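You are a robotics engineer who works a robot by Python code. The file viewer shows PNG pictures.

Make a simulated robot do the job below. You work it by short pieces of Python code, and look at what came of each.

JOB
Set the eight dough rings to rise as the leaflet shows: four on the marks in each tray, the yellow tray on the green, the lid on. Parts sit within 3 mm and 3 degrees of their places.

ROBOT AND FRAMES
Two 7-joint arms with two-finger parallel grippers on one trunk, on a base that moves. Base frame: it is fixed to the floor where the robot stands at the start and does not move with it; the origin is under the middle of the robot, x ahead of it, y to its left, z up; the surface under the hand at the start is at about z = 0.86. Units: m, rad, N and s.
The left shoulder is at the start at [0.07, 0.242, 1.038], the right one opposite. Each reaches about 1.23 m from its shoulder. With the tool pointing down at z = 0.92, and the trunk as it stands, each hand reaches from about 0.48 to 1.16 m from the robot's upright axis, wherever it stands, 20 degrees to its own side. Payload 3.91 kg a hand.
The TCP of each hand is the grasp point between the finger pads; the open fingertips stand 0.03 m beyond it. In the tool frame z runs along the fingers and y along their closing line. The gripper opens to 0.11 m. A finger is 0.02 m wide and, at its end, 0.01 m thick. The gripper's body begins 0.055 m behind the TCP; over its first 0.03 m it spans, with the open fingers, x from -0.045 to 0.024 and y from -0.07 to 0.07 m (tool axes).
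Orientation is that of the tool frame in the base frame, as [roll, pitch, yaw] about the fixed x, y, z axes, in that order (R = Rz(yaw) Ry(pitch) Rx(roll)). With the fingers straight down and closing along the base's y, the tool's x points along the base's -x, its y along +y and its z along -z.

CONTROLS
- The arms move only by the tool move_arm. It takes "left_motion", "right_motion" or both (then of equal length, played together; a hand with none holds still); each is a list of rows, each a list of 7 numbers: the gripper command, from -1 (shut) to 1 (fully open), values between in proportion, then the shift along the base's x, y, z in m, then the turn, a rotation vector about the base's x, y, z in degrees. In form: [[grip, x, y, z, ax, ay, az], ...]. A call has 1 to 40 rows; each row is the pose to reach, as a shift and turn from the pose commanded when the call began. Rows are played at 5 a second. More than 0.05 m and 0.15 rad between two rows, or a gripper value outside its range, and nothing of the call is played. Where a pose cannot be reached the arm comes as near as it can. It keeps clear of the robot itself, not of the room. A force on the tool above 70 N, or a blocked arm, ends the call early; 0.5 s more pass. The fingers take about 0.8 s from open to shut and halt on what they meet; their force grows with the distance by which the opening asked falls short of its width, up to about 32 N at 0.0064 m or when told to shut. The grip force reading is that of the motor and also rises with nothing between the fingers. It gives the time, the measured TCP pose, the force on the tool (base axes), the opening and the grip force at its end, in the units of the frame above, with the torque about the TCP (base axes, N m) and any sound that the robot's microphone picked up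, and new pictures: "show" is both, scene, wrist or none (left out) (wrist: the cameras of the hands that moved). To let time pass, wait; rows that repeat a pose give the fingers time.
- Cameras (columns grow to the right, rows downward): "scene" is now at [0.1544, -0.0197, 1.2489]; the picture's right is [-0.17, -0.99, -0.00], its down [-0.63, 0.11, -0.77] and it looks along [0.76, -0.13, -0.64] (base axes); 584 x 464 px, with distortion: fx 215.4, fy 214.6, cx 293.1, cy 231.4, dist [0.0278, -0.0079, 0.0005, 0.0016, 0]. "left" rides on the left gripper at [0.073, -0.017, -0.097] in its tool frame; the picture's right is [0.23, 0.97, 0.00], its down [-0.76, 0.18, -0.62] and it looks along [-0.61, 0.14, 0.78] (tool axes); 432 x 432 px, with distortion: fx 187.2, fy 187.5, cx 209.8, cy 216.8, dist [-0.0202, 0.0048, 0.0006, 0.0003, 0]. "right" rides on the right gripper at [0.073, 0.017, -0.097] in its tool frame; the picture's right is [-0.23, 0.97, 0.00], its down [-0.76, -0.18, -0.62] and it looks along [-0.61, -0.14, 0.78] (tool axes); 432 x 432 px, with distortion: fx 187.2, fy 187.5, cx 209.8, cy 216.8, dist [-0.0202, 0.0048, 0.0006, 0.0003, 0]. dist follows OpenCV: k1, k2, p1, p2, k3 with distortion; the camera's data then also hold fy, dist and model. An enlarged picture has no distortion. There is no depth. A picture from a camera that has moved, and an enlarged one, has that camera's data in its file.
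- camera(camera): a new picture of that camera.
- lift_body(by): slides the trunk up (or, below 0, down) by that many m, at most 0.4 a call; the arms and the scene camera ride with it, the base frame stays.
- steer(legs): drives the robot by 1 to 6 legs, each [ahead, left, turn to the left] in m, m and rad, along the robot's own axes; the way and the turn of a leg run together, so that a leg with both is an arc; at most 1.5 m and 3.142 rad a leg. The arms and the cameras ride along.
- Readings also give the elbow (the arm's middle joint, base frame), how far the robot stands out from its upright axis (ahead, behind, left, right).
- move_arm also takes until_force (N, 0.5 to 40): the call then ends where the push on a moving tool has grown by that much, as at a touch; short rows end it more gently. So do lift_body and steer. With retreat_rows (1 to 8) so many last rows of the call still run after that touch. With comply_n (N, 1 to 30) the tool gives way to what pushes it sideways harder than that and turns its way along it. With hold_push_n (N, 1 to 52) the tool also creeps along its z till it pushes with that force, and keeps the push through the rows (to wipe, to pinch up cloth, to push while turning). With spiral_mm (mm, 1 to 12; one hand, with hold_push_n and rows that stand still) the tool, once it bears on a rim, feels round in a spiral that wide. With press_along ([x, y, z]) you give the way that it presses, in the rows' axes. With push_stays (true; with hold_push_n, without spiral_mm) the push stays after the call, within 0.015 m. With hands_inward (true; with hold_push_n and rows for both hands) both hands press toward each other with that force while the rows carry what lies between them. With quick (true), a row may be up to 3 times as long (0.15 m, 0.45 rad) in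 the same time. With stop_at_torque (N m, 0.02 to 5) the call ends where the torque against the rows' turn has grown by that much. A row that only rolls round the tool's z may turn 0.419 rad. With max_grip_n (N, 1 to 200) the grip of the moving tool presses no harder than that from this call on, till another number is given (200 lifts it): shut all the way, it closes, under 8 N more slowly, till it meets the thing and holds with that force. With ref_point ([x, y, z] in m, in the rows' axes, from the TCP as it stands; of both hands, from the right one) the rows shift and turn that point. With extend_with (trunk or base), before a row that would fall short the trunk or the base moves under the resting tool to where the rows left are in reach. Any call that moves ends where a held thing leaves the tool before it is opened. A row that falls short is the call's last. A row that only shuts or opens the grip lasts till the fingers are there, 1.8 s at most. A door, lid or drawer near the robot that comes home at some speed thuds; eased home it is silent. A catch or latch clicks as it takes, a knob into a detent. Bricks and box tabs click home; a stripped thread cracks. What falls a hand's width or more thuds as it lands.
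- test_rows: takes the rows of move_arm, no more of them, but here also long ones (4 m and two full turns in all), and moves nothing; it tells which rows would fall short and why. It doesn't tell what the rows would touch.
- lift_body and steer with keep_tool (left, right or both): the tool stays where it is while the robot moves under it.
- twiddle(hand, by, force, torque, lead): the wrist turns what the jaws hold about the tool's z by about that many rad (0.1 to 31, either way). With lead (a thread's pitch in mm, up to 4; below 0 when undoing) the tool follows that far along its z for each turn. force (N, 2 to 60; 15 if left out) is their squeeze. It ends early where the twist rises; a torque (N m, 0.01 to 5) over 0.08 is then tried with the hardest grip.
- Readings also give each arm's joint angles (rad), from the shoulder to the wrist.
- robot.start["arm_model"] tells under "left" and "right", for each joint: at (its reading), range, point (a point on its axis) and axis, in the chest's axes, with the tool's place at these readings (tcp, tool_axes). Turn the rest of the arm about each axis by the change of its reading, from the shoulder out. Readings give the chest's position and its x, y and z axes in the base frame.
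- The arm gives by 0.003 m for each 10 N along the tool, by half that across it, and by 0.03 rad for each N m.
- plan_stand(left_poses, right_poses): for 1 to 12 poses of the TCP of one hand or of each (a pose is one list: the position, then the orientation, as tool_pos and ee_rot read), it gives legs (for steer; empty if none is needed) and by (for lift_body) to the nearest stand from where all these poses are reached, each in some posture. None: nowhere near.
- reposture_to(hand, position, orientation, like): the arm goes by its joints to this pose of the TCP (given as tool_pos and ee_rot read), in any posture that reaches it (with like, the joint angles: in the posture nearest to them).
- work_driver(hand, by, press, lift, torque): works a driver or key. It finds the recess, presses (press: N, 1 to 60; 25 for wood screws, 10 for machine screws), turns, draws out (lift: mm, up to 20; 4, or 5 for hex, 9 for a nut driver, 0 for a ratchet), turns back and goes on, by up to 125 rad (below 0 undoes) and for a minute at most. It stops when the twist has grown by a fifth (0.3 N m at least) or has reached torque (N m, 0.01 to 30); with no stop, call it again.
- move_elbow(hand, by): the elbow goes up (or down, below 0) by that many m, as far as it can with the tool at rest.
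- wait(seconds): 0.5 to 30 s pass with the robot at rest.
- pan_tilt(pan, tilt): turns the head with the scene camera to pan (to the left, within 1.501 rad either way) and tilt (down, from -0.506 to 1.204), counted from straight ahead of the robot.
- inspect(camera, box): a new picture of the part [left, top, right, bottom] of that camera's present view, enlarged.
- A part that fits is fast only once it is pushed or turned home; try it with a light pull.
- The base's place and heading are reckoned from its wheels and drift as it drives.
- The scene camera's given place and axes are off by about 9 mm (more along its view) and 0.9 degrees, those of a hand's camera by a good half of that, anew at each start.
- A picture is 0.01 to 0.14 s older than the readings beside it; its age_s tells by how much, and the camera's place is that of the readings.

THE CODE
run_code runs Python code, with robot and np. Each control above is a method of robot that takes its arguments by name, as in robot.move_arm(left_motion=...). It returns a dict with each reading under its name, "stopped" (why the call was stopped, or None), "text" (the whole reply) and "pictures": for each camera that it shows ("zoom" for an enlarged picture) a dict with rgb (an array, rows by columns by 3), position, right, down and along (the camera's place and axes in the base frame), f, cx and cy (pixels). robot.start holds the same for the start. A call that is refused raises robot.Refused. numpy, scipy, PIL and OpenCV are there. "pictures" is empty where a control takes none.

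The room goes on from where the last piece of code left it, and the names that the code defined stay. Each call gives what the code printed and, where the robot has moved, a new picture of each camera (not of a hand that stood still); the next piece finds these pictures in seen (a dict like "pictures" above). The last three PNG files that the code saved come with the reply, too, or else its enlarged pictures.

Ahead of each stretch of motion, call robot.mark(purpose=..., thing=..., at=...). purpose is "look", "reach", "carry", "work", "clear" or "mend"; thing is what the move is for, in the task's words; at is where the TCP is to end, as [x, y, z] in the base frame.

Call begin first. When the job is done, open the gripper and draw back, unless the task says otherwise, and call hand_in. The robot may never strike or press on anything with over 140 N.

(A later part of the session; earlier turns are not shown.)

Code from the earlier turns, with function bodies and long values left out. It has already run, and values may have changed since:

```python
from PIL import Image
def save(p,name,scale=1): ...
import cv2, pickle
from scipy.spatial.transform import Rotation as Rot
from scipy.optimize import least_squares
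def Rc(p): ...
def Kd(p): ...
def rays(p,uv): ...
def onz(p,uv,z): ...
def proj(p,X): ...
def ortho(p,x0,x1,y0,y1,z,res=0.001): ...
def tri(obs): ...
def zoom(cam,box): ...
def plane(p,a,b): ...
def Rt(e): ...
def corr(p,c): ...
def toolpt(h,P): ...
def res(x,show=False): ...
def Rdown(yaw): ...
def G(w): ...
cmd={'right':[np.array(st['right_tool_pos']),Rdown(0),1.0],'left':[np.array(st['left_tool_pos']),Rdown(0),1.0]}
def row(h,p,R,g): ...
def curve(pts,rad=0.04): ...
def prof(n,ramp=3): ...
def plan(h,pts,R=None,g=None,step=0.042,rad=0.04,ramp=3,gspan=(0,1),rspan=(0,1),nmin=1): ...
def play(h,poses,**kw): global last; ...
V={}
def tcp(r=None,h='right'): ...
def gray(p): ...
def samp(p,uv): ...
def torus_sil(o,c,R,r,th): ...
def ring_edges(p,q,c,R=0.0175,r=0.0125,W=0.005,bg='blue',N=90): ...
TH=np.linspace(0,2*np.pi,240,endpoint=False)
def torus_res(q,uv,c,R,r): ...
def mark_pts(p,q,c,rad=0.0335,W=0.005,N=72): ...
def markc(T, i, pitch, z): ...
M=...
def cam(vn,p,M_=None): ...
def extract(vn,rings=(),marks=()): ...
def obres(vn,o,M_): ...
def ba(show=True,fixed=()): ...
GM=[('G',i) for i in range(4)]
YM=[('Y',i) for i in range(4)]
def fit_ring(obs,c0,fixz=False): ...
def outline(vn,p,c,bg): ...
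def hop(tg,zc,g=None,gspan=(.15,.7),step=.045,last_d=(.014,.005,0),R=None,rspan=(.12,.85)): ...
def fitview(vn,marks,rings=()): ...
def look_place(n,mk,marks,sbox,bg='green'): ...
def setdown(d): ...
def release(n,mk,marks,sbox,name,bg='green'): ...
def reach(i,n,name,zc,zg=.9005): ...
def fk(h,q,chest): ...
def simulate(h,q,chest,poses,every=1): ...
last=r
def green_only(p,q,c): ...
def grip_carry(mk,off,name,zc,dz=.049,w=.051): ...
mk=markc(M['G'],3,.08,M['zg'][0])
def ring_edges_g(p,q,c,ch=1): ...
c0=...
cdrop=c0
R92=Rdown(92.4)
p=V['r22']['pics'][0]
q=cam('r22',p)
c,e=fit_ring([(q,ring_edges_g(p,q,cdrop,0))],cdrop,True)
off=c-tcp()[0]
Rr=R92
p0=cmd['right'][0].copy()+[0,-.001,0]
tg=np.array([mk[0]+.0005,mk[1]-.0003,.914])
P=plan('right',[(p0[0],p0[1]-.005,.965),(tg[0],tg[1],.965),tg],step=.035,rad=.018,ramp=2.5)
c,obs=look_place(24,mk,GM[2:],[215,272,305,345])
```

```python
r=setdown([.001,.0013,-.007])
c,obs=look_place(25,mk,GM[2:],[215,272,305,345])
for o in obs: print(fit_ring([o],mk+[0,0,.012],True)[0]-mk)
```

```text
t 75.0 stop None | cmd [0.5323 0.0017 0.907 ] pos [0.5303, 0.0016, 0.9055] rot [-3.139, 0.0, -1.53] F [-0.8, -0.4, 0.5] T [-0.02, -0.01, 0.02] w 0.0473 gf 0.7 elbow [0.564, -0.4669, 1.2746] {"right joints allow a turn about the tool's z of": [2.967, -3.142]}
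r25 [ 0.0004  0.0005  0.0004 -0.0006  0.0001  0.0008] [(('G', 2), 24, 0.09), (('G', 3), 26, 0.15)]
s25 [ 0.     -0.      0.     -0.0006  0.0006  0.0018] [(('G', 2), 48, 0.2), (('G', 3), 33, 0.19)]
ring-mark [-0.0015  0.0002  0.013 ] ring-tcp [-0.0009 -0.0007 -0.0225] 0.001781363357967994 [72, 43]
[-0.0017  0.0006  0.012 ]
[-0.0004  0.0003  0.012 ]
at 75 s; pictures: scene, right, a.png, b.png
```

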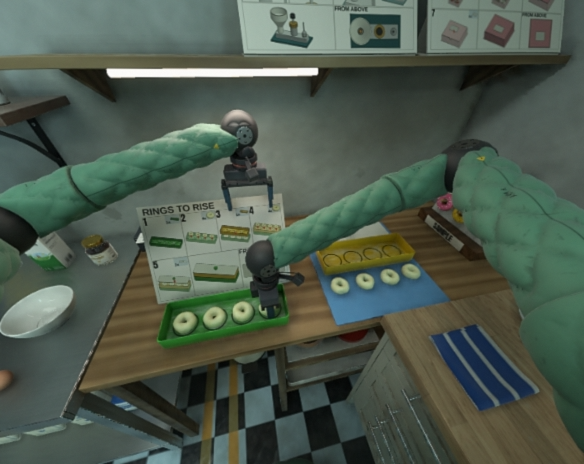

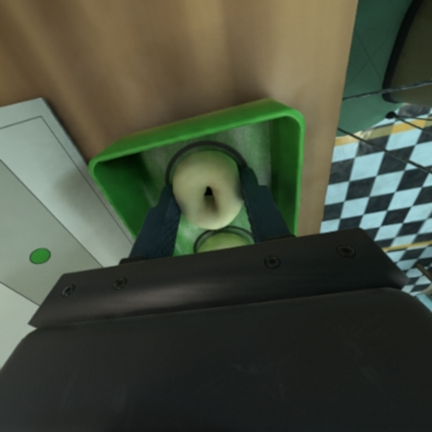

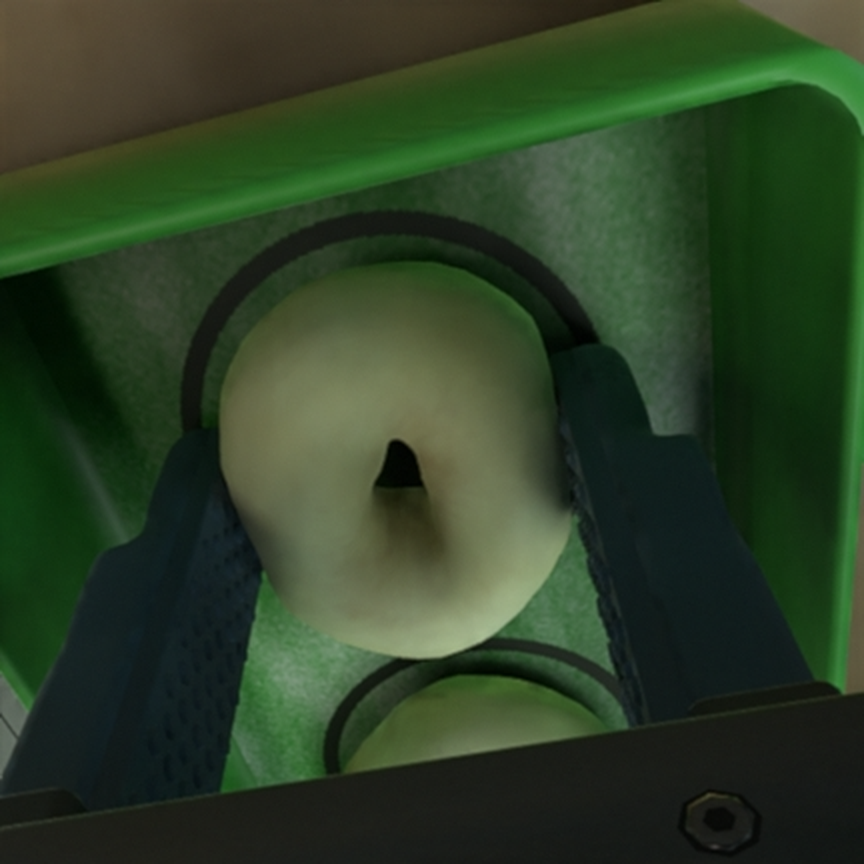

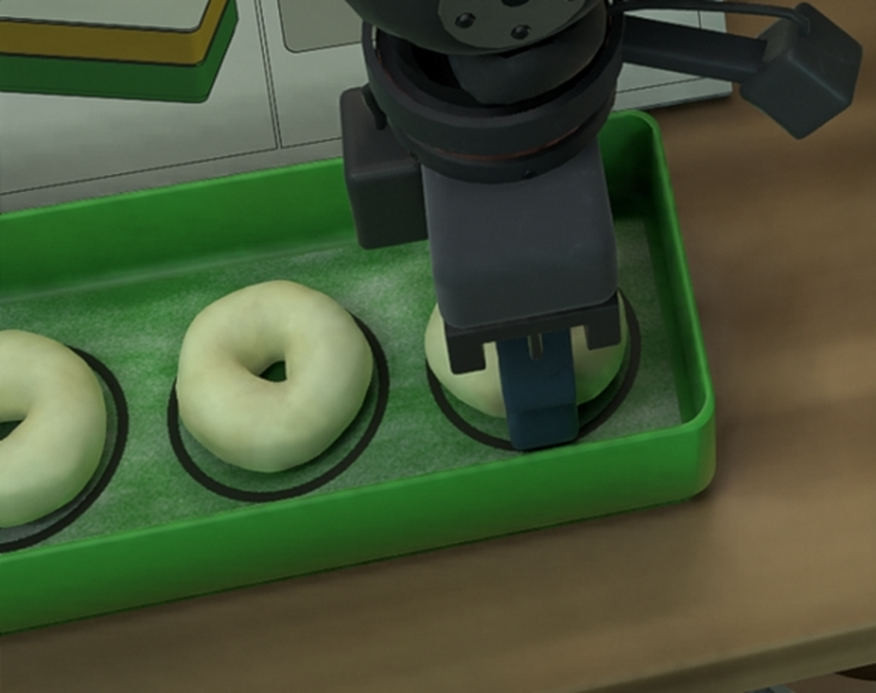

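```python
def release(n,mk,marks,sbox,name,bg='green',w=.070,d=(0,0,0)):
    p0=cmd['right'][0].copy()+d
    robot.mark(purpose='clear',thing=name,at=[float(p0[0]),float(p0[1]),float(p0[2]+.07)])
    play('right',([(p0,Rr,cmd['right'][2])] if np.any(d) else [])+[(p0,Rr,G(.058)),(p0,Rr,G(w))])
    V['r%d'%n]=dict(cam='right',pics=[zoom('right',b) for b in ([130,100,300,270],[0,20,200,220])],tcp=tcp())
    V['s%d'%n]=dict(cam='scene',pics=[zoom('scene',sbox)])
    for vn,fn,s in (('r%d'%n,'a.png',2),('s%d'%n,'b.png',1.5)):
        fitview(vn,marks); p=V[vn]['pics'][0]
        o=outline(vn,p,mk+[0,0,.012],bg); print(o[1:],'off',o[0]-mk)
        im=cv2.resize(np.asarray(p['rgb']),None,fx=s,fy=s,interpolation=cv2.INTER_CUBIC); q=cam(vn,p)
        C,nn=torus_sil(q['position'],mk+[0,0,.012],M['R'][0],M['r'][0],TH[::4])
        for u in proj(q,np.r_[C+nn*M['r'][0],[mk+[0,0,.012]]]): cv2.circle(im,tuple(int(round(v)) for v in (u+.5)*s-.5),1,(255,0,0),-1)
        Image.fromarray(im).save(fn)
release(26,mk,GM[2:],[215,272,305,345],'fourth dough ring',w=.067,d=(.001,-.0004,0))
V['r26']['pics']+=[zoom('right',[70,80,330,280]),robot.camera(camera='right')['pictures']['right']]
```

```text
t 75.9 stop None | cmd [0.5333 0.0013 0.907 ] pos [0.5322, 0.0015, 0.9057] rot [3.142, -0.001, -1.529] F [0.1, 0.5, 0.2] T [-0.01, 0.01, -0.01] w 0.0674 gf 0.0 elbow [0.564, -0.4669, 1.2746] {'left_mean force': [0.17, -0.09, 0.03], 'right_mean force': [-0.35, -0.04, 0.14], "right joints allow a turn about the tool's z of": [2.967, -3.142]}
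r26 [ 0.0001 -0.001   0.0018  0.0009 -0.0007  0.0015] [(('G', 2), 30, 0.12), (('G', 3), 43, 0.15)]
(np.float64(0.0014349908751945663), 84, array([53.9, 53.5, 55.7, 59.5, 60.4, 61.4, 61.5, 60.4, 59.1, 57.8, 56.3, 54.8])) off [-0.0006  0.0007  0.012 ]
s26 [ 0.0001 -0.      0.     -0.0006  0.0008  0.0019] [(('G', 2), 48, 0.21), (('G', 3), 32, 0.17)]
(np.float64(0.001317637381562601), 42, array([61.2, 61.2, 61.3, 61.9, 61.8, 62.3, 62.5, 61.8, 63.3, 62.1, 61.6, 61.3])) off [-0.0003  0.0006  0.012 ]
at 76 s; pictures: scene, right, a.png, b.png
```

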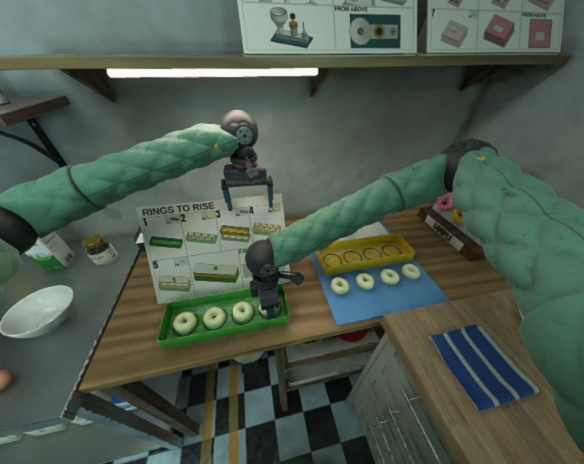

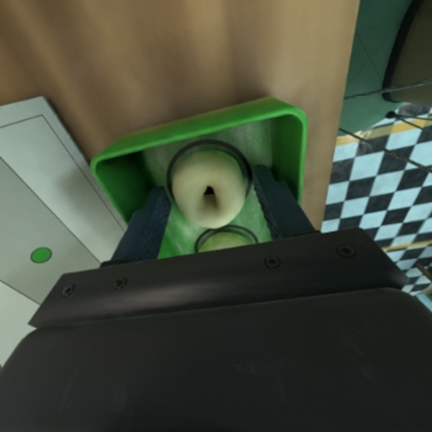

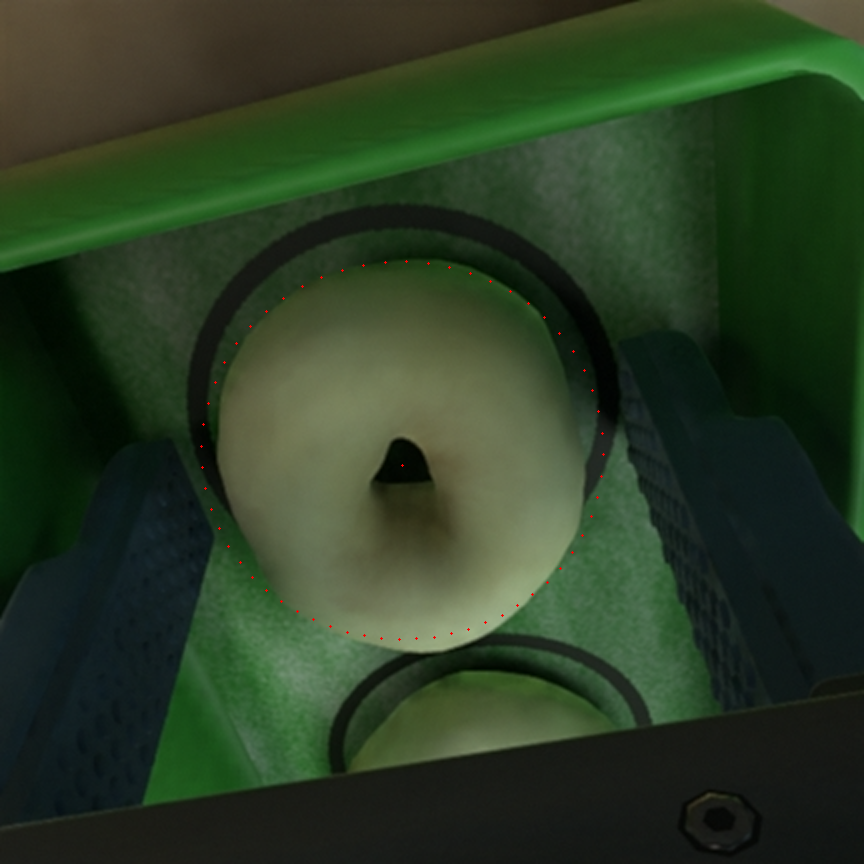

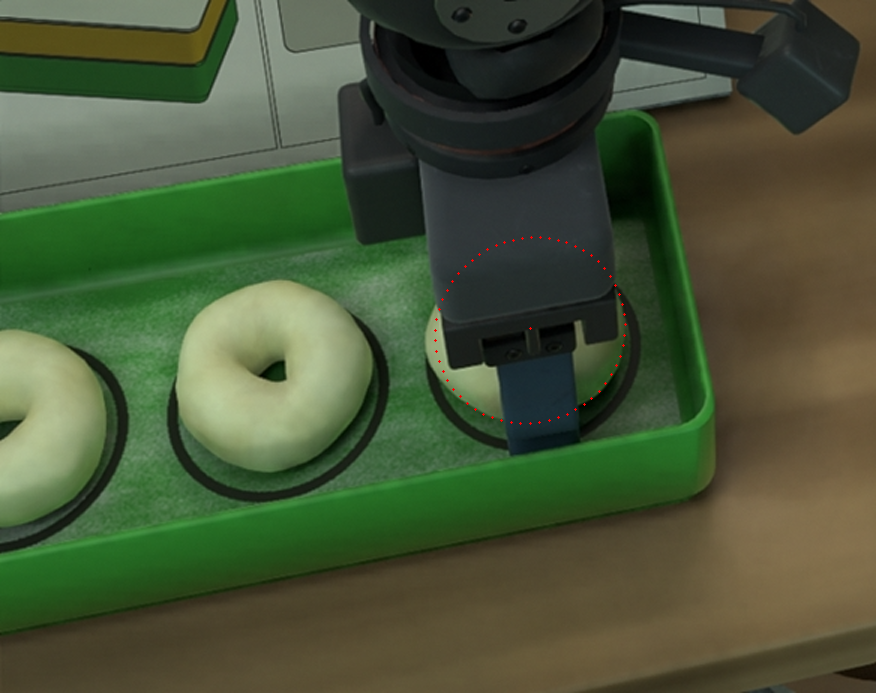

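```python
Y=M['Y']; RY=Rdown(90+np.degrees(Y[2])); gp=np.array([Y[0]-.0545*np.cos(Y[2]),Y[1]-.0545*np.sin(Y[2]),.9165]); print(gp)
robot.mark(purpose='reach',thing='yellow tray',at=[float(v) for v in gp])
p0=cmd['right'][0].copy()
P=plan('right',[(p0[0],p0[1],.99),(gp[0],gp[1],.99),gp+[.0008,-.0005,.042]],R=RY,g=G(.024),step=.045,rad=.035,ramp=4.5,gspan=(.2,.6))
r=play('right',P,max_grip_n=200)
V['r27']=dict(cam='right',pics=[zoom('right',b) for b in ([100,90,290,280],[60,0,260,200])]+[robot.camera(camera='right')['pictures']['right']],tcp=tcp())
V['s27']=dict(cam='scene',pics=[zoom('scene',b) for b in ([150,285,240,355],[215,278,300,345],[308,215,380,280])])
fitview('r27',YM,(5,6)); fitview('s27',GM+YM[:1],(4,))
save(V['r27']['pics'][0],'a.png',2); save(V['s27']['pics'][1],'b.png',1.5)
for i in range(4):
    mk=markc(M['G'],i,.08,M['zg'][0]); o=outline('s27',V['s27']['pics'][0 if i<2 else 1],mk+[0,0,.012],'green'); print(i,o[1:],o[0]-mk)
```

```text
[ 0.6353 -0.3645  0.9165]
t 80.0 stop None | cmd [ 0.6361 -0.365   0.9585] pos [0.6349, -0.3615, 0.9583] rot [3.14, 0.005, -1.519] F [0.4, 0.2, 0.5] T [0.0, -0.02, 0.01] w 0.0243 gf 0.0 elbow [0.3161, -0.7251, 1.3077] {"right joints allow a turn about the tool's z of": [3.665, -2.269]}
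r27 [ 0.0002  0.0001  0.0008 -0.001   0.0006  0.0014] [(5, 40, 0.17), (6, 90, 0.23), (('Y', 0), 18, 0.04), (('Y', 1), 39, 0.05), (('Y', 2), 72, 0.07), (('Y', 3), 37, 0.12)]
s27 [ 0.      0.      0.0001 -0.0002 -0.      0.0002] [(4, 20, 0.3), (('G', 0), 48, 0.18), (('G', 1), 49, 0.14), (('G', 2), 48, 0.12), (('G', 3), 43, 0.1), (('Y', 0), 56, 0.08)]
0 (np.float64(0.0008812353679003388), 90, array([59.5, 60. , 60.3, 60. , 60.2, 60.1, 59.9, 58.4, 56.7, 55.9, 56.8, 58. ])) [ 0.0001 -0.0008  0.012 ]
1 (np.float64(0.000871250104924523), 82, array([59.8, 60.4, 60.6, 61. , 60.6, 60.2, 59.7, 59.6, 57.5, 56.9, 56.9, 58.1])) [-0.0015 -0.0005  0.012 ]
2 (np.float64(0.0008127980707085762), 88, array([59.7, 59.6, 60.2, 60.7, 60.3, 59.4, 60. , 58.6, 59. , 56.6, 57. , 57.9])) [0.0008 0.0002 0.012 ]
3 (np.float64(0.0011508684143542453), 90, array([55.6, 56.2, 59. , 60.6, 61.1, 61.4, 62.5, 61.4, 59.8, 59. , 58.3, 57.1])) [-0.0003  0.001   0.012 ]
at 80 s; pictures: scene, right, a.png, b.png
```

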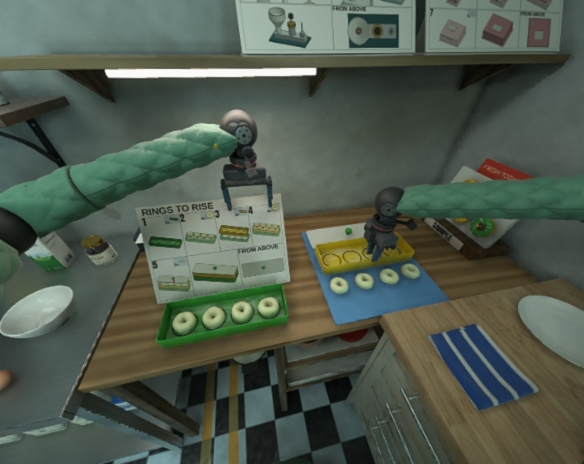

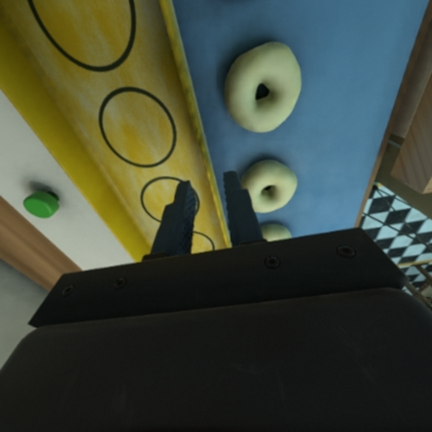

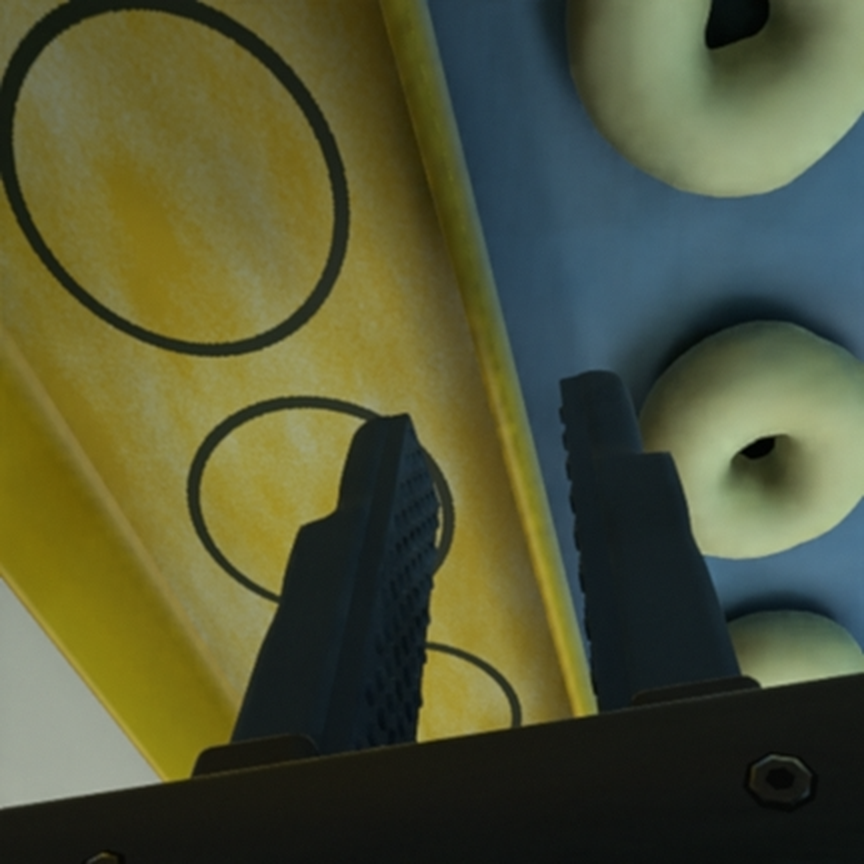

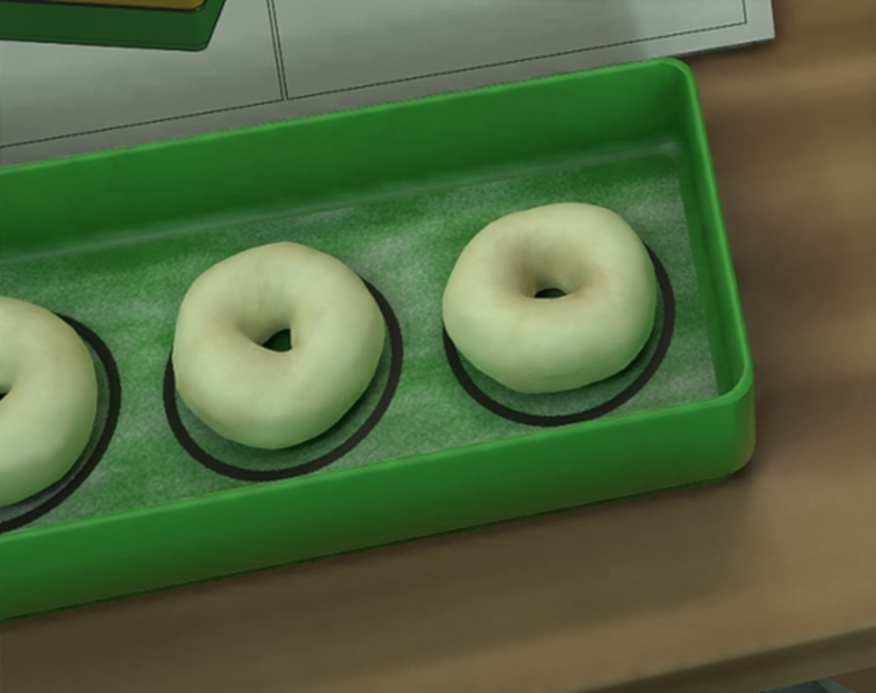

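```python
ba(False,fixed=('pitch',))
for k in ('G','Y','zg','zy','zr','cal_scene','cal_right','v_r27','v_s27'): print(k,M[k])
def pose(k): T=M[k]; return np.array([T[0],T[1],M['z'+k.lower()][0],0,0,T[2]])
def place(T,P): return np.atleast_2d(P)@Rot.from_euler('xyz',T[3:]).as_matrix().T+T[:3]
def rrect(a,b,z,rc=.008,n=60):
    P=[]
    for sx,sy,a0 in ((1,1,0),(-1,1,90),(-1,-1,180),(1,-1,270)):
        for t in np.radians(np.linspace(a0,a0+90,6)): P.append([sx*(a-rc)+rc*np.cos(t),sy*(b-rc)+rc*np.sin(t),z])
    P=np.array(P+[P[0]]); S=np.r_[0,np.cumsum(np.linalg.norm(np.diff(P,axis=0),axis=1))]; s=np.arange(0,S[-1],.003)
    return np.stack([np.interp(s,S,P[:,k]) for k in range(3)],1)
def overlay(vn,j,curves,fn,s=2):
    p=V[vn]['pics'][j]; q=cam(vn,p); im=cv2.resize(np.asarray(p['rgb']),None,fx=s,fy=s,interpolation=cv2.INTER_CUBIC)
    for P,col in curves:
        for u in proj(q,P): cv2.circle(im,tuple(int(round(v)) for v in (u+.5)*s-.5),1,col,-1)
    Image.fromarray(im).save(fn)
def local(vn,j,uv,s,T,axis,val):
    q=cam(vn,V[vn]['pics'][j]); R=Rot.from_euler('xyz',T[3:]).as_matrix(); o=R.T@(q['position']-T[:3]); v=rays(q,(np.array(uv)+.5)/s-.5)[0]@R
    return o+v*(val-o[axis])/v[axis]
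TG=pose('G'); TY=pose('Y')
for h in (.036,.040):
    print(h,'far outer s27',local('s27',1,(300,109),1.5,TG,2,h),'r21',local('r21',2,(0,0),1,TG,2,h)*0,'near inner s27',local('s27',1,(400,455),1.5,TG,2,h),'near inner s7',local('s7',0,(600,412),1.5,TG,2,h),'far outer s7',local('s7',0,(600,97),1.5,TG,2,h),'left outer',local('s7',0,(140,313),1.5,TG,2,h),'right outer',local('s27',1,(720,210),1.5,TG,2,h))
def traycurves(T,a=.056,b=.171,h=.039,wb=-.006): return [(place(T,rrect(a,b,h)),(255,0,0)),(place(T,rrect(a-.003,b-.003,h,.005)),(255,0,255)),(place(T,rrect(a,b,wb)),(0,0,255)),(place(T,rrect(a-.004,b-.004,wb-.005,.005)),(255,255,255))]
overlay('s7',0,traycurves(TG),'a.png',1.7); overlay('r26',2,traycurves(TG),'b.png',2.3); overlay('r27',0,traycurves(TY),'c.png',2)
```

```text
G [0.5265 0.1206 0.041 ]
Y [ 0.6902 -0.3617  0.0544]
zg [0.8699]
zy [0.878]
zr [0.878]
cal_scene [-0.0089  0.0051  0.0203  0.0011 -0.0028 -0.0066]
cal_right [ 0.001   0.0014 -0.0009 -0.0026 -0.0002  0.0014]
v_r27 [ 0.0001 -0.0002  0.0003 -0.0002  0.0004  0.0011]
v_s27 [-0.      0.     -0.     -0.0001 -0.     -0.    ]
0.036 far outer s27 [ 0.0617 -0.0517  0.036 ] r21 [-0. -0.  0.] near inner s27 [-0.0532 -0.0742  0.036 ] near inner s7 [-0.0532  0.0598  0.036 ] far outer s7 [0.0601 0.0841 0.036 ] left outer [-0.0005  0.1717  0.036 ] right outer [ 0.0024 -0.1695  0.036 ]
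0.04 far outer s27 [ 0.0587 -0.0522  0.04  ] r21 [-0. -0.  0.] near inner s27 [-0.0553 -0.0745  0.04  ] near inner s7 [-0.057   0.0576  0.04  ] far outer s7 [0.055  0.0816 0.04  ] left outer [-0.0049  0.1682  0.04  ] right outer [-0.0002 -0.1692  0.04  ]
at 80 s; pictures: a.png, b.png, c.png
```

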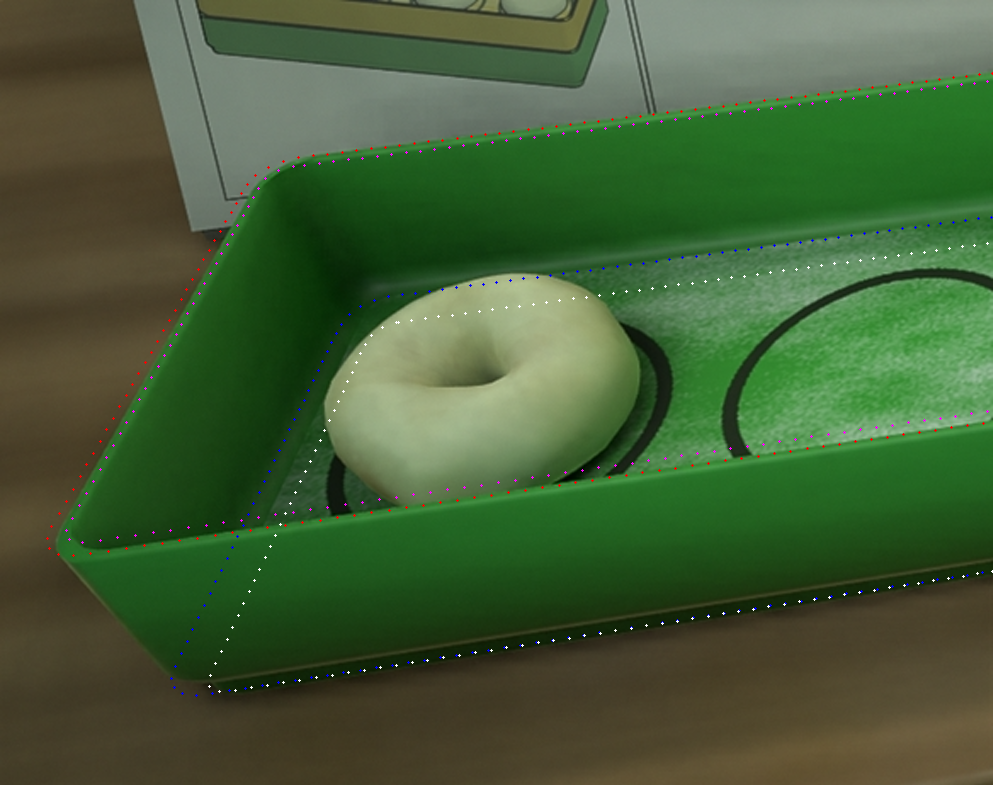

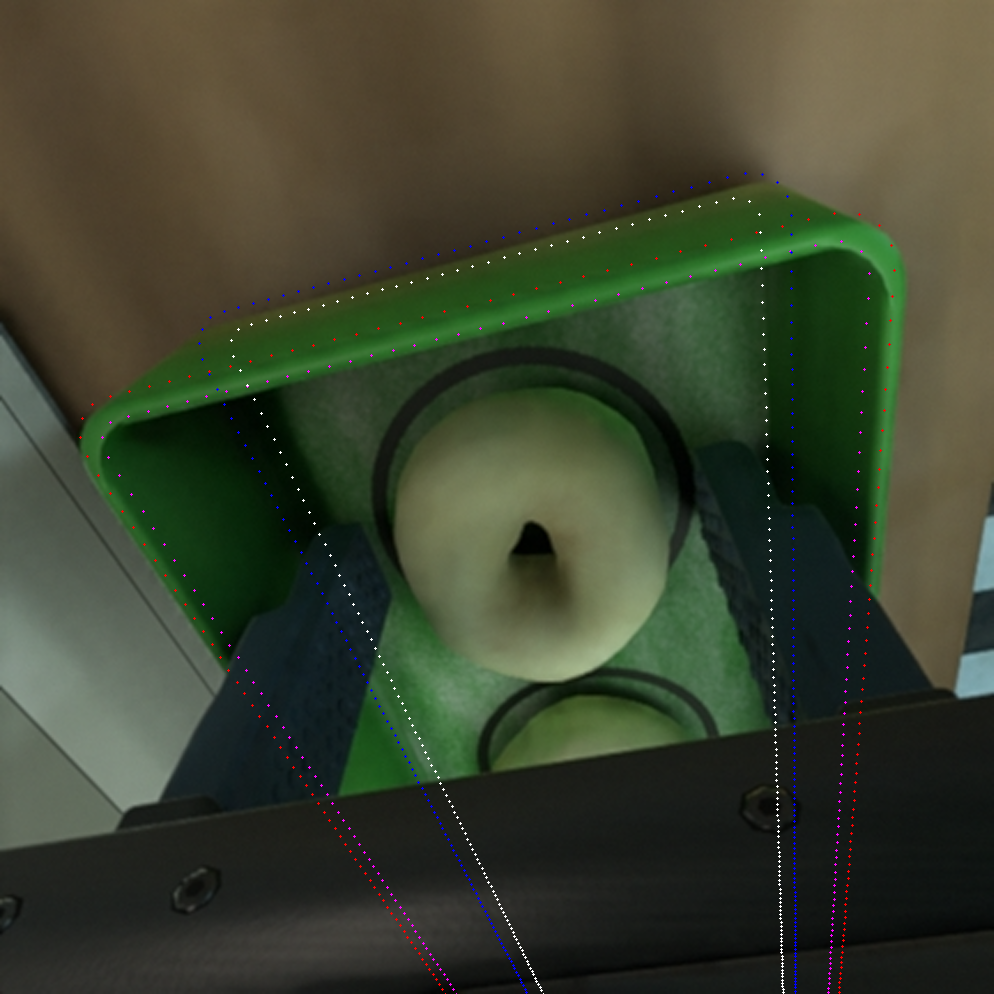

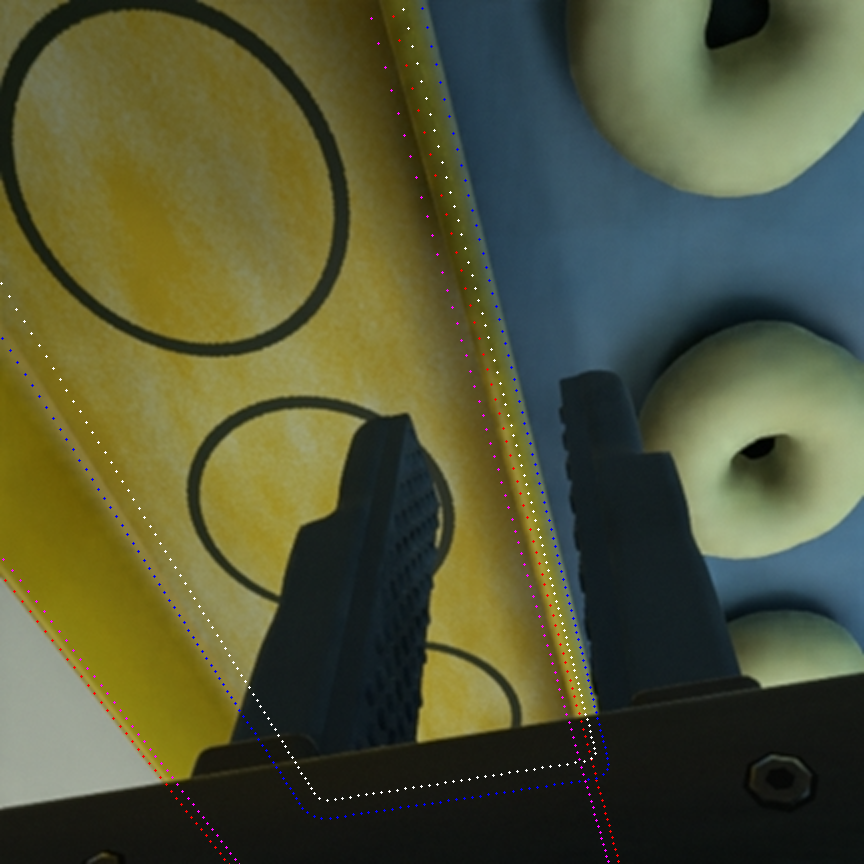

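```python
r=play('right',plan('right',[(.6353,-.3657,.917)],step=.016,ramp=2.5))
if abs(r['right_tool_pos'][0]-.6343)<.003 and abs(r['right_ft_force'][2])<3:
    r=play('right',[(cmd['right'][0],RY,-1)])
V['r28']=dict(cam='right',pics=[zoom('right',b) for b in ([100,90,290,280],[0,30,220,250])]+[robot.camera(camera='right')['pictures']['right']],tcp=tcp())
V['s28']=dict(cam='scene',pics=[zoom('scene',b) for b in ([308,215,380,280],[350,215,430,280])])
save(V['r28']['pics'][0],'a.png',2); save(V['s28']['pics'][1],'b.png',1.5)
```

```text
t 81.2 stop None | cmd [ 0.6353 -0.3657  0.917 ] pos [0.634, -0.3638, 0.9177] rot [3.14, 0.005, -1.519] F [0.2, -0.5, 0.0] T [-0.01, -0.01, -0.02] w 0.0243 gf 0.1 elbow [0.3238, -0.72, 1.292] {"right joints allow a turn about the tool's z of": [3.665, -2.269]}
t 82.0 stop None | cmd [ 0.6353 -0.3657  0.917 ] pos [0.634, -0.3635, 0.9177] rot [3.141, -0.002, -1.518] F [-1.1, 0.1, 0.5] T [-0.15, -0.02, -0.03] w 0.0026 gf 32.4 elbow [0.3243, -0.718, 1.2913] {'left_mean force': [0.04, 0.02, -0.07], 'right_mean force': [-0.04, -0.08, 0.16], "right joints allow a turn about the tool's z of": [3.665, -2.269]}
at 82 s; pictures: scene, right, a.png, b.png
```

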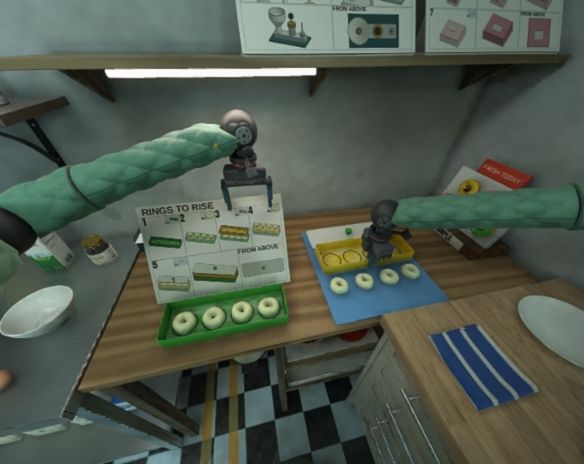

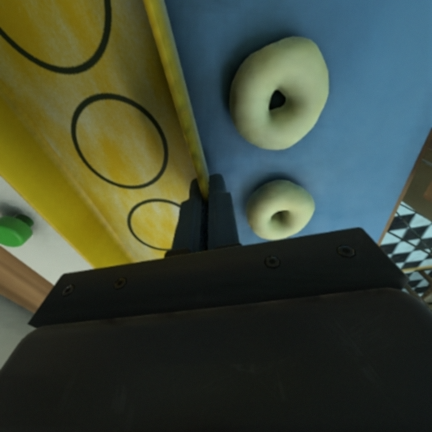

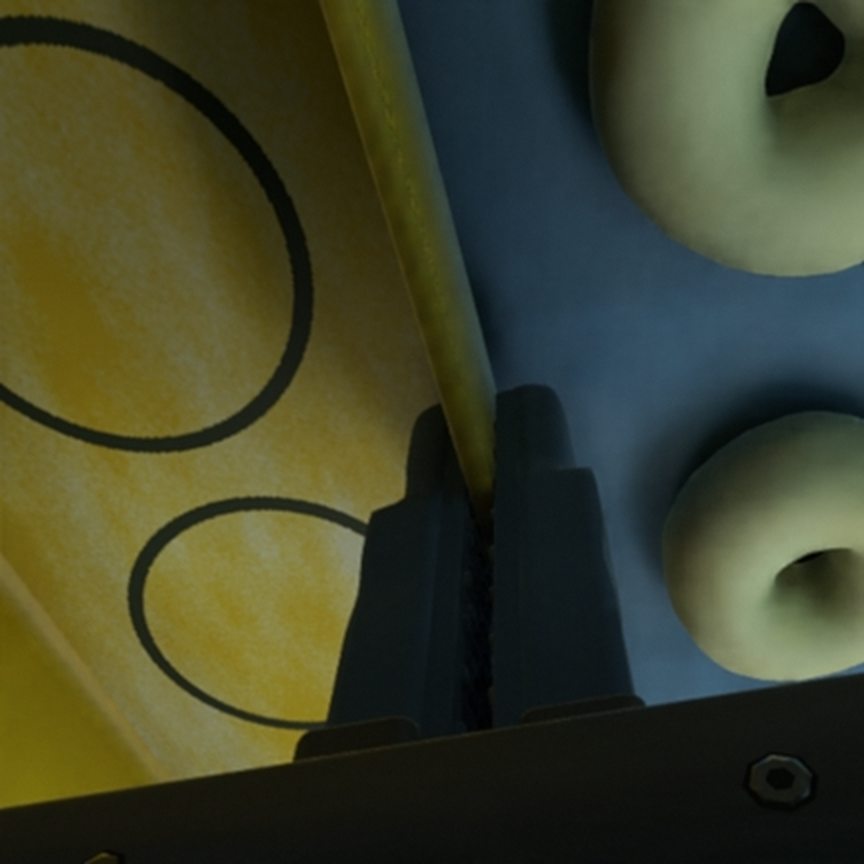

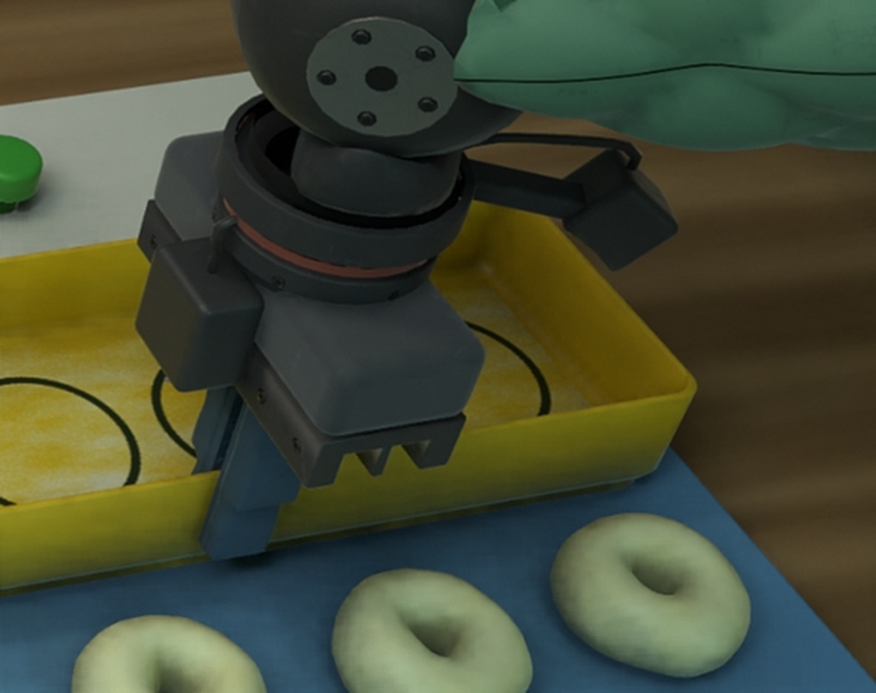

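```python
Gt=M['G']; gt=np.array([Gt[0]-.056*np.cos(Gt[2]),Gt[1]-.056*np.sin(Gt[2]),.953])
robot.mark(purpose='carry',thing='yellow tray',at=[float(v) for v in gt])
p0=cmd['right'][0].copy()
r=play('right',plan('right',[p0+[0,0,.07]],step=.02,ramp=2.5))
def mark_pts3(p,q,T,i,W=.005,N=72):
    R=Rot.from_euler('xyz',T[3:]).as_matrix(); q2=dict(q); q2['position']=R.T@(q['position']-T[:3])
    for k in ('right','down','along'): q2[k]=R.T@q[k]
    return mark_pts(p,q2,np.array([0,(1.5-i)*.08,0]),M['mr'][0],W=W,N=N)
def fit_tray(vns,T0,W0=.009):
    T=np.array(T0,float)
    for W in (W0,.004,.003):
        ob=[]
        for vn in vns:
            for i in range(4):
                best=None
                for p in V[vn]['pics']:
                    q=cam(vn,p); uv=mark_pts3(p,q,T,i,W); sc=len(uv)*p['f']**.3
                    if len(uv)>=12 and (best is None or sc>best[0]): best=(sc,q,uv)
                if best: ob.append((vn,i,best[1],rays(best[1],best[2])))
        def f(T,split=False):
            R=Rot.from_euler('xyz',T[3:]).as_matrix(); out=[]
            for vn,i,q,v in ob:
                o=R.T@(q['position']-T[:3]); v=v@R; X=o+v*(-o[2]/v[:,2])[:,None]
                out.append(np.hypot(X[:,0],X[:,1]-(1.5-i)*.08)-M['mr'][0])
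            return out if split else np.concatenate(out)
        T=least_squares(f,T,loss='soft_l1',f_scale=.0003,x_scale=.001).x
        T=least_squares(f,T,loss='cauchy',f_scale=.0003,x_scale=.001).x
    print('tray',T,[(o[0],o[1],len(e),round(float(np.median(np.abs(e)))*1000,2)) for o,e in zip(ob,f(T,True))]); return T
V['r29']=dict(cam='right',pics=[zoom('right',b) for b in ([100,90,290,280],[0,30,220,250])]+[robot.camera(camera='right')['pictures']['right']],tcp=tcp())
V['s29']=dict(cam='scene',pics=[zoom('scene',b) for b in ([308,200,385,270],[350,200,440,280],[150,285,240,355],[215,278,300,345])])
fitview('s29',GM); fitview('r29',(),(5,6))
T=fit_tray(['r29','s29'],TY+[0,0,.07,0,0,0]); fit_tray(['r29'],T); fit_tray(['s29'],T); fit_tray(['r28'],TY)
save(V['r29']['pics'][0],'a.png',2); save(V['s29']['pics'][0],'b.png',1.5)
```

```text
t 83.7 stop None | cmd [ 0.6353 -0.3657  0.987 ] pos [0.6337, -0.3653, 0.9862] rot [3.14, 0.001, -1.517] F [-0.5, 0.5, -1.8] T [-0.03, 0.09, -0.01] w 0.0026 gf 31.7 elbow [0.3106, -0.726, 1.3162] {"right joints allow a turn about the tool's z of": [3.665, -2.269]}
s29 [ 0.     -0.0001 -0.     -0.0002  0.      0.0003] [(('G', 0), 48, 0.14), (('G', 1), 49, 0.1), (('G', 2), 48, 0.13), (('G', 3), 43, 0.11)]
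r29 [-0.0009 -0.0002 -0.0005  0.0006 -0.0015 -0.0001] [(5, 55, 0.27), (6, 90, 0.2)]
tray [ 0.6907 -0.3633  0.9472  0.0055  0.0024  0.058 ] [('r29', 1, 42, 0.14), ('r29', 2, 72, 0.09), ('r29', 3, 28, 0.05), ('s29', 0, 43, 0.06), ('s29', 1, 51, 0.1), ('s29', 2, 21, 0.13), ('s29', 3, 14, 0.06)]
tray [ 0.6908 -0.3633  0.9473  0.0007 -0.0013  0.0538] [('r29', 1, 43, 0.03), ('r29', 2, 72, 0.03), ('r29', 3, 28, 0.03)]
tray [ 0.692  -0.3641  0.9459  0.0031  0.0065  0.0542] [('s29', 0, 43, 0.05), ('s29', 1, 51, 0.04), ('s29', 2, 22, 0.03), ('s29', 3, 14, 0.03)]
tray [ 0.6907 -0.3623  0.8782 -0.0034 -0.0008  0.0501] [('r28', 1, 43, 0.03), ('r28', 2, 72, 0.03), ('r28', 3, 28, 0.02)]
at 84 s; pictures: scene, right, a.png, b.png
```

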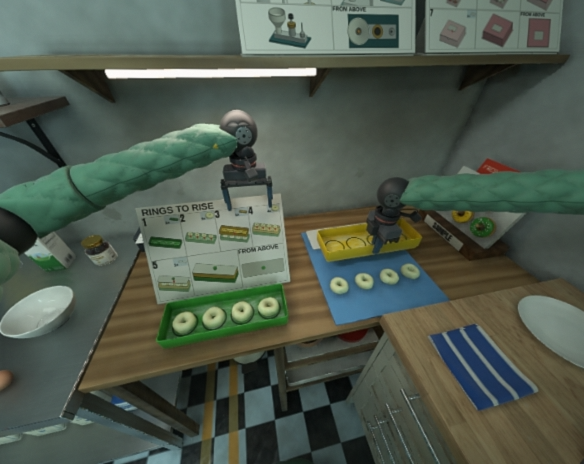

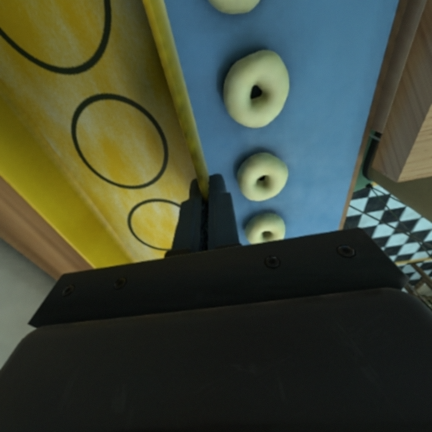

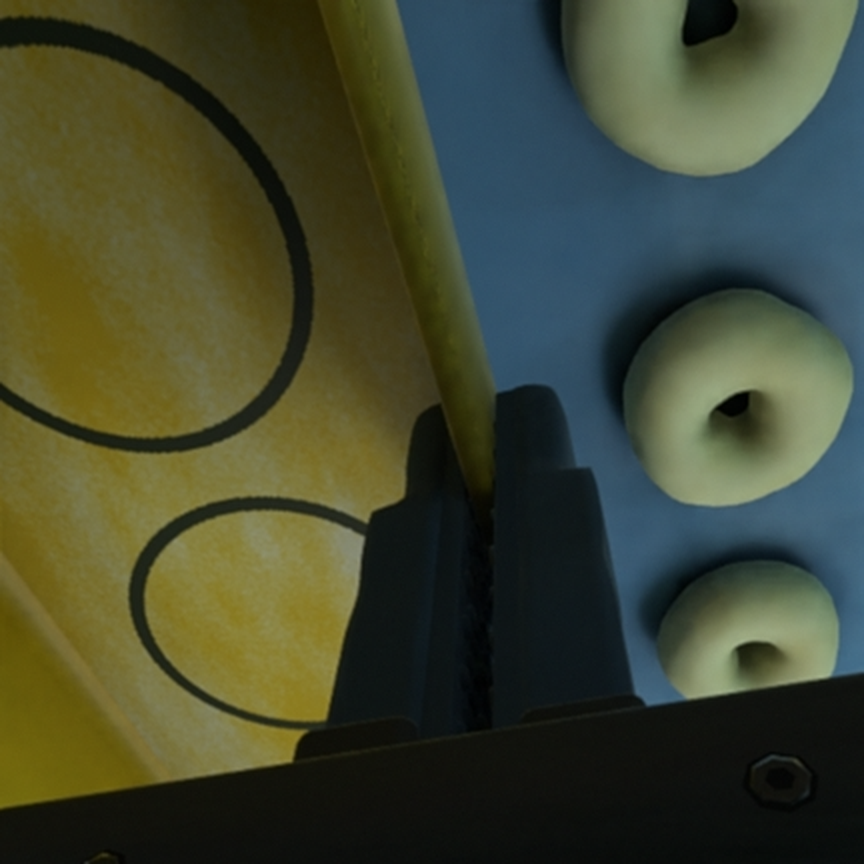

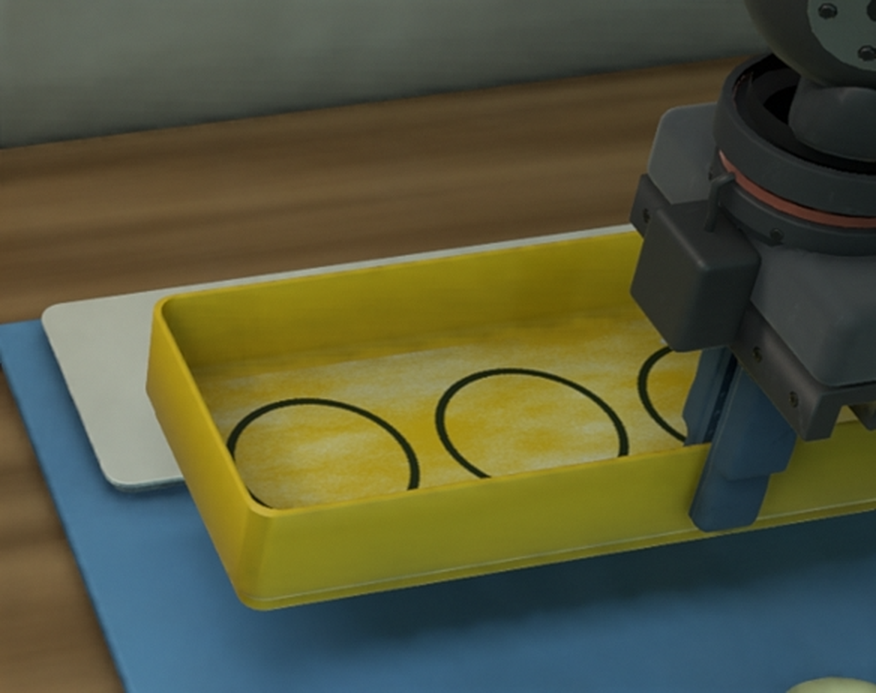

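```python
RG=Rot.from_euler('z',M['G'][2]-.054).as_matrix()@RY
tg=np.array([.4708,.1190,.9645])
P=plan('right',[(.505,-.28,.99),(tg[0],tg[1]-.01,.988),tg],R=RG,step=.036,rad=.06,ramp=4.5); print(len(P))
tr=robot.test_rows(right_motion=[row('right',*q) for q in P]); print(tr['text'])
r=play('right',P)
def look_tray(n):
    V['r%d'%n]=dict(cam='right',pics=[zoom('right',b) for b in ([110,0,290,180],[100,90,290,280],[0,30,220,250])]+[robot.camera(camera='right')['pictures']['right']],tcp=tcp())
    V['s%d'%n]=dict(cam='scene',pics=[zoom('scene',b) for b in ([140,280,225,355],[230,268,305,335],[320,255,400,320],[365,245,450,305],[130,190,300,300])])
look_tray(30); fitview('s30',(),(4,5,6,7))
t=tcp()[0]; T0=np.r_[t+[.057,.0013,-.039],0,0,.041]
T=fit_tray(['r30'],T0); Ts=fit_tray(['s30'],T); print(pose('G'))
save(V['r30']['pics'][0],'a.png',2); save(V['s30']['pics'][0],'b.png',1.5); save(V['s30']['pics'][1],'c.png',1.5)
```

```text
20
every row is in reach
t 88.7 stop None | cmd [0.4708 0.119  0.9645] pos [0.4705, 0.1195, 0.9651] rot [-3.14, 0.001, -1.527] F [0.3, 0.3, -2.3] T [0.02, 0.13, -0.03] w 0.0026 gf 32.1 elbow [0.6028, -0.3447, 1.2959] {"right joints allow a turn about the tool's z of": [2.793, -3.316]}
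s30 [-0.     -0.     -0.      0.0001 -0.0002 -0.    ] [(4, 67, 0.15), (5, 67, 0.15), (6, 70, 0.1), (7, 64, 0.15)]
tray [0.5274 0.1192 0.9258 0.0017 0.0015 0.0454] [('r30', 1, 43, 0.03), ('r30', 2, 72, 0.03), ('r30', 3, 28, 0.02)]
tray [0.5271 0.1213 0.9257 0.0043 0.0047 0.0461] [('s30', 0, 63, 0.04), ('s30', 2, 54, 0.05), ('s30', 3, 70, 0.04)]
[0.5265 0.1206 0.8699 0.     0.     0.041 ]
at 89 s; pictures: scene, right, a.png, b.png, c.png
```

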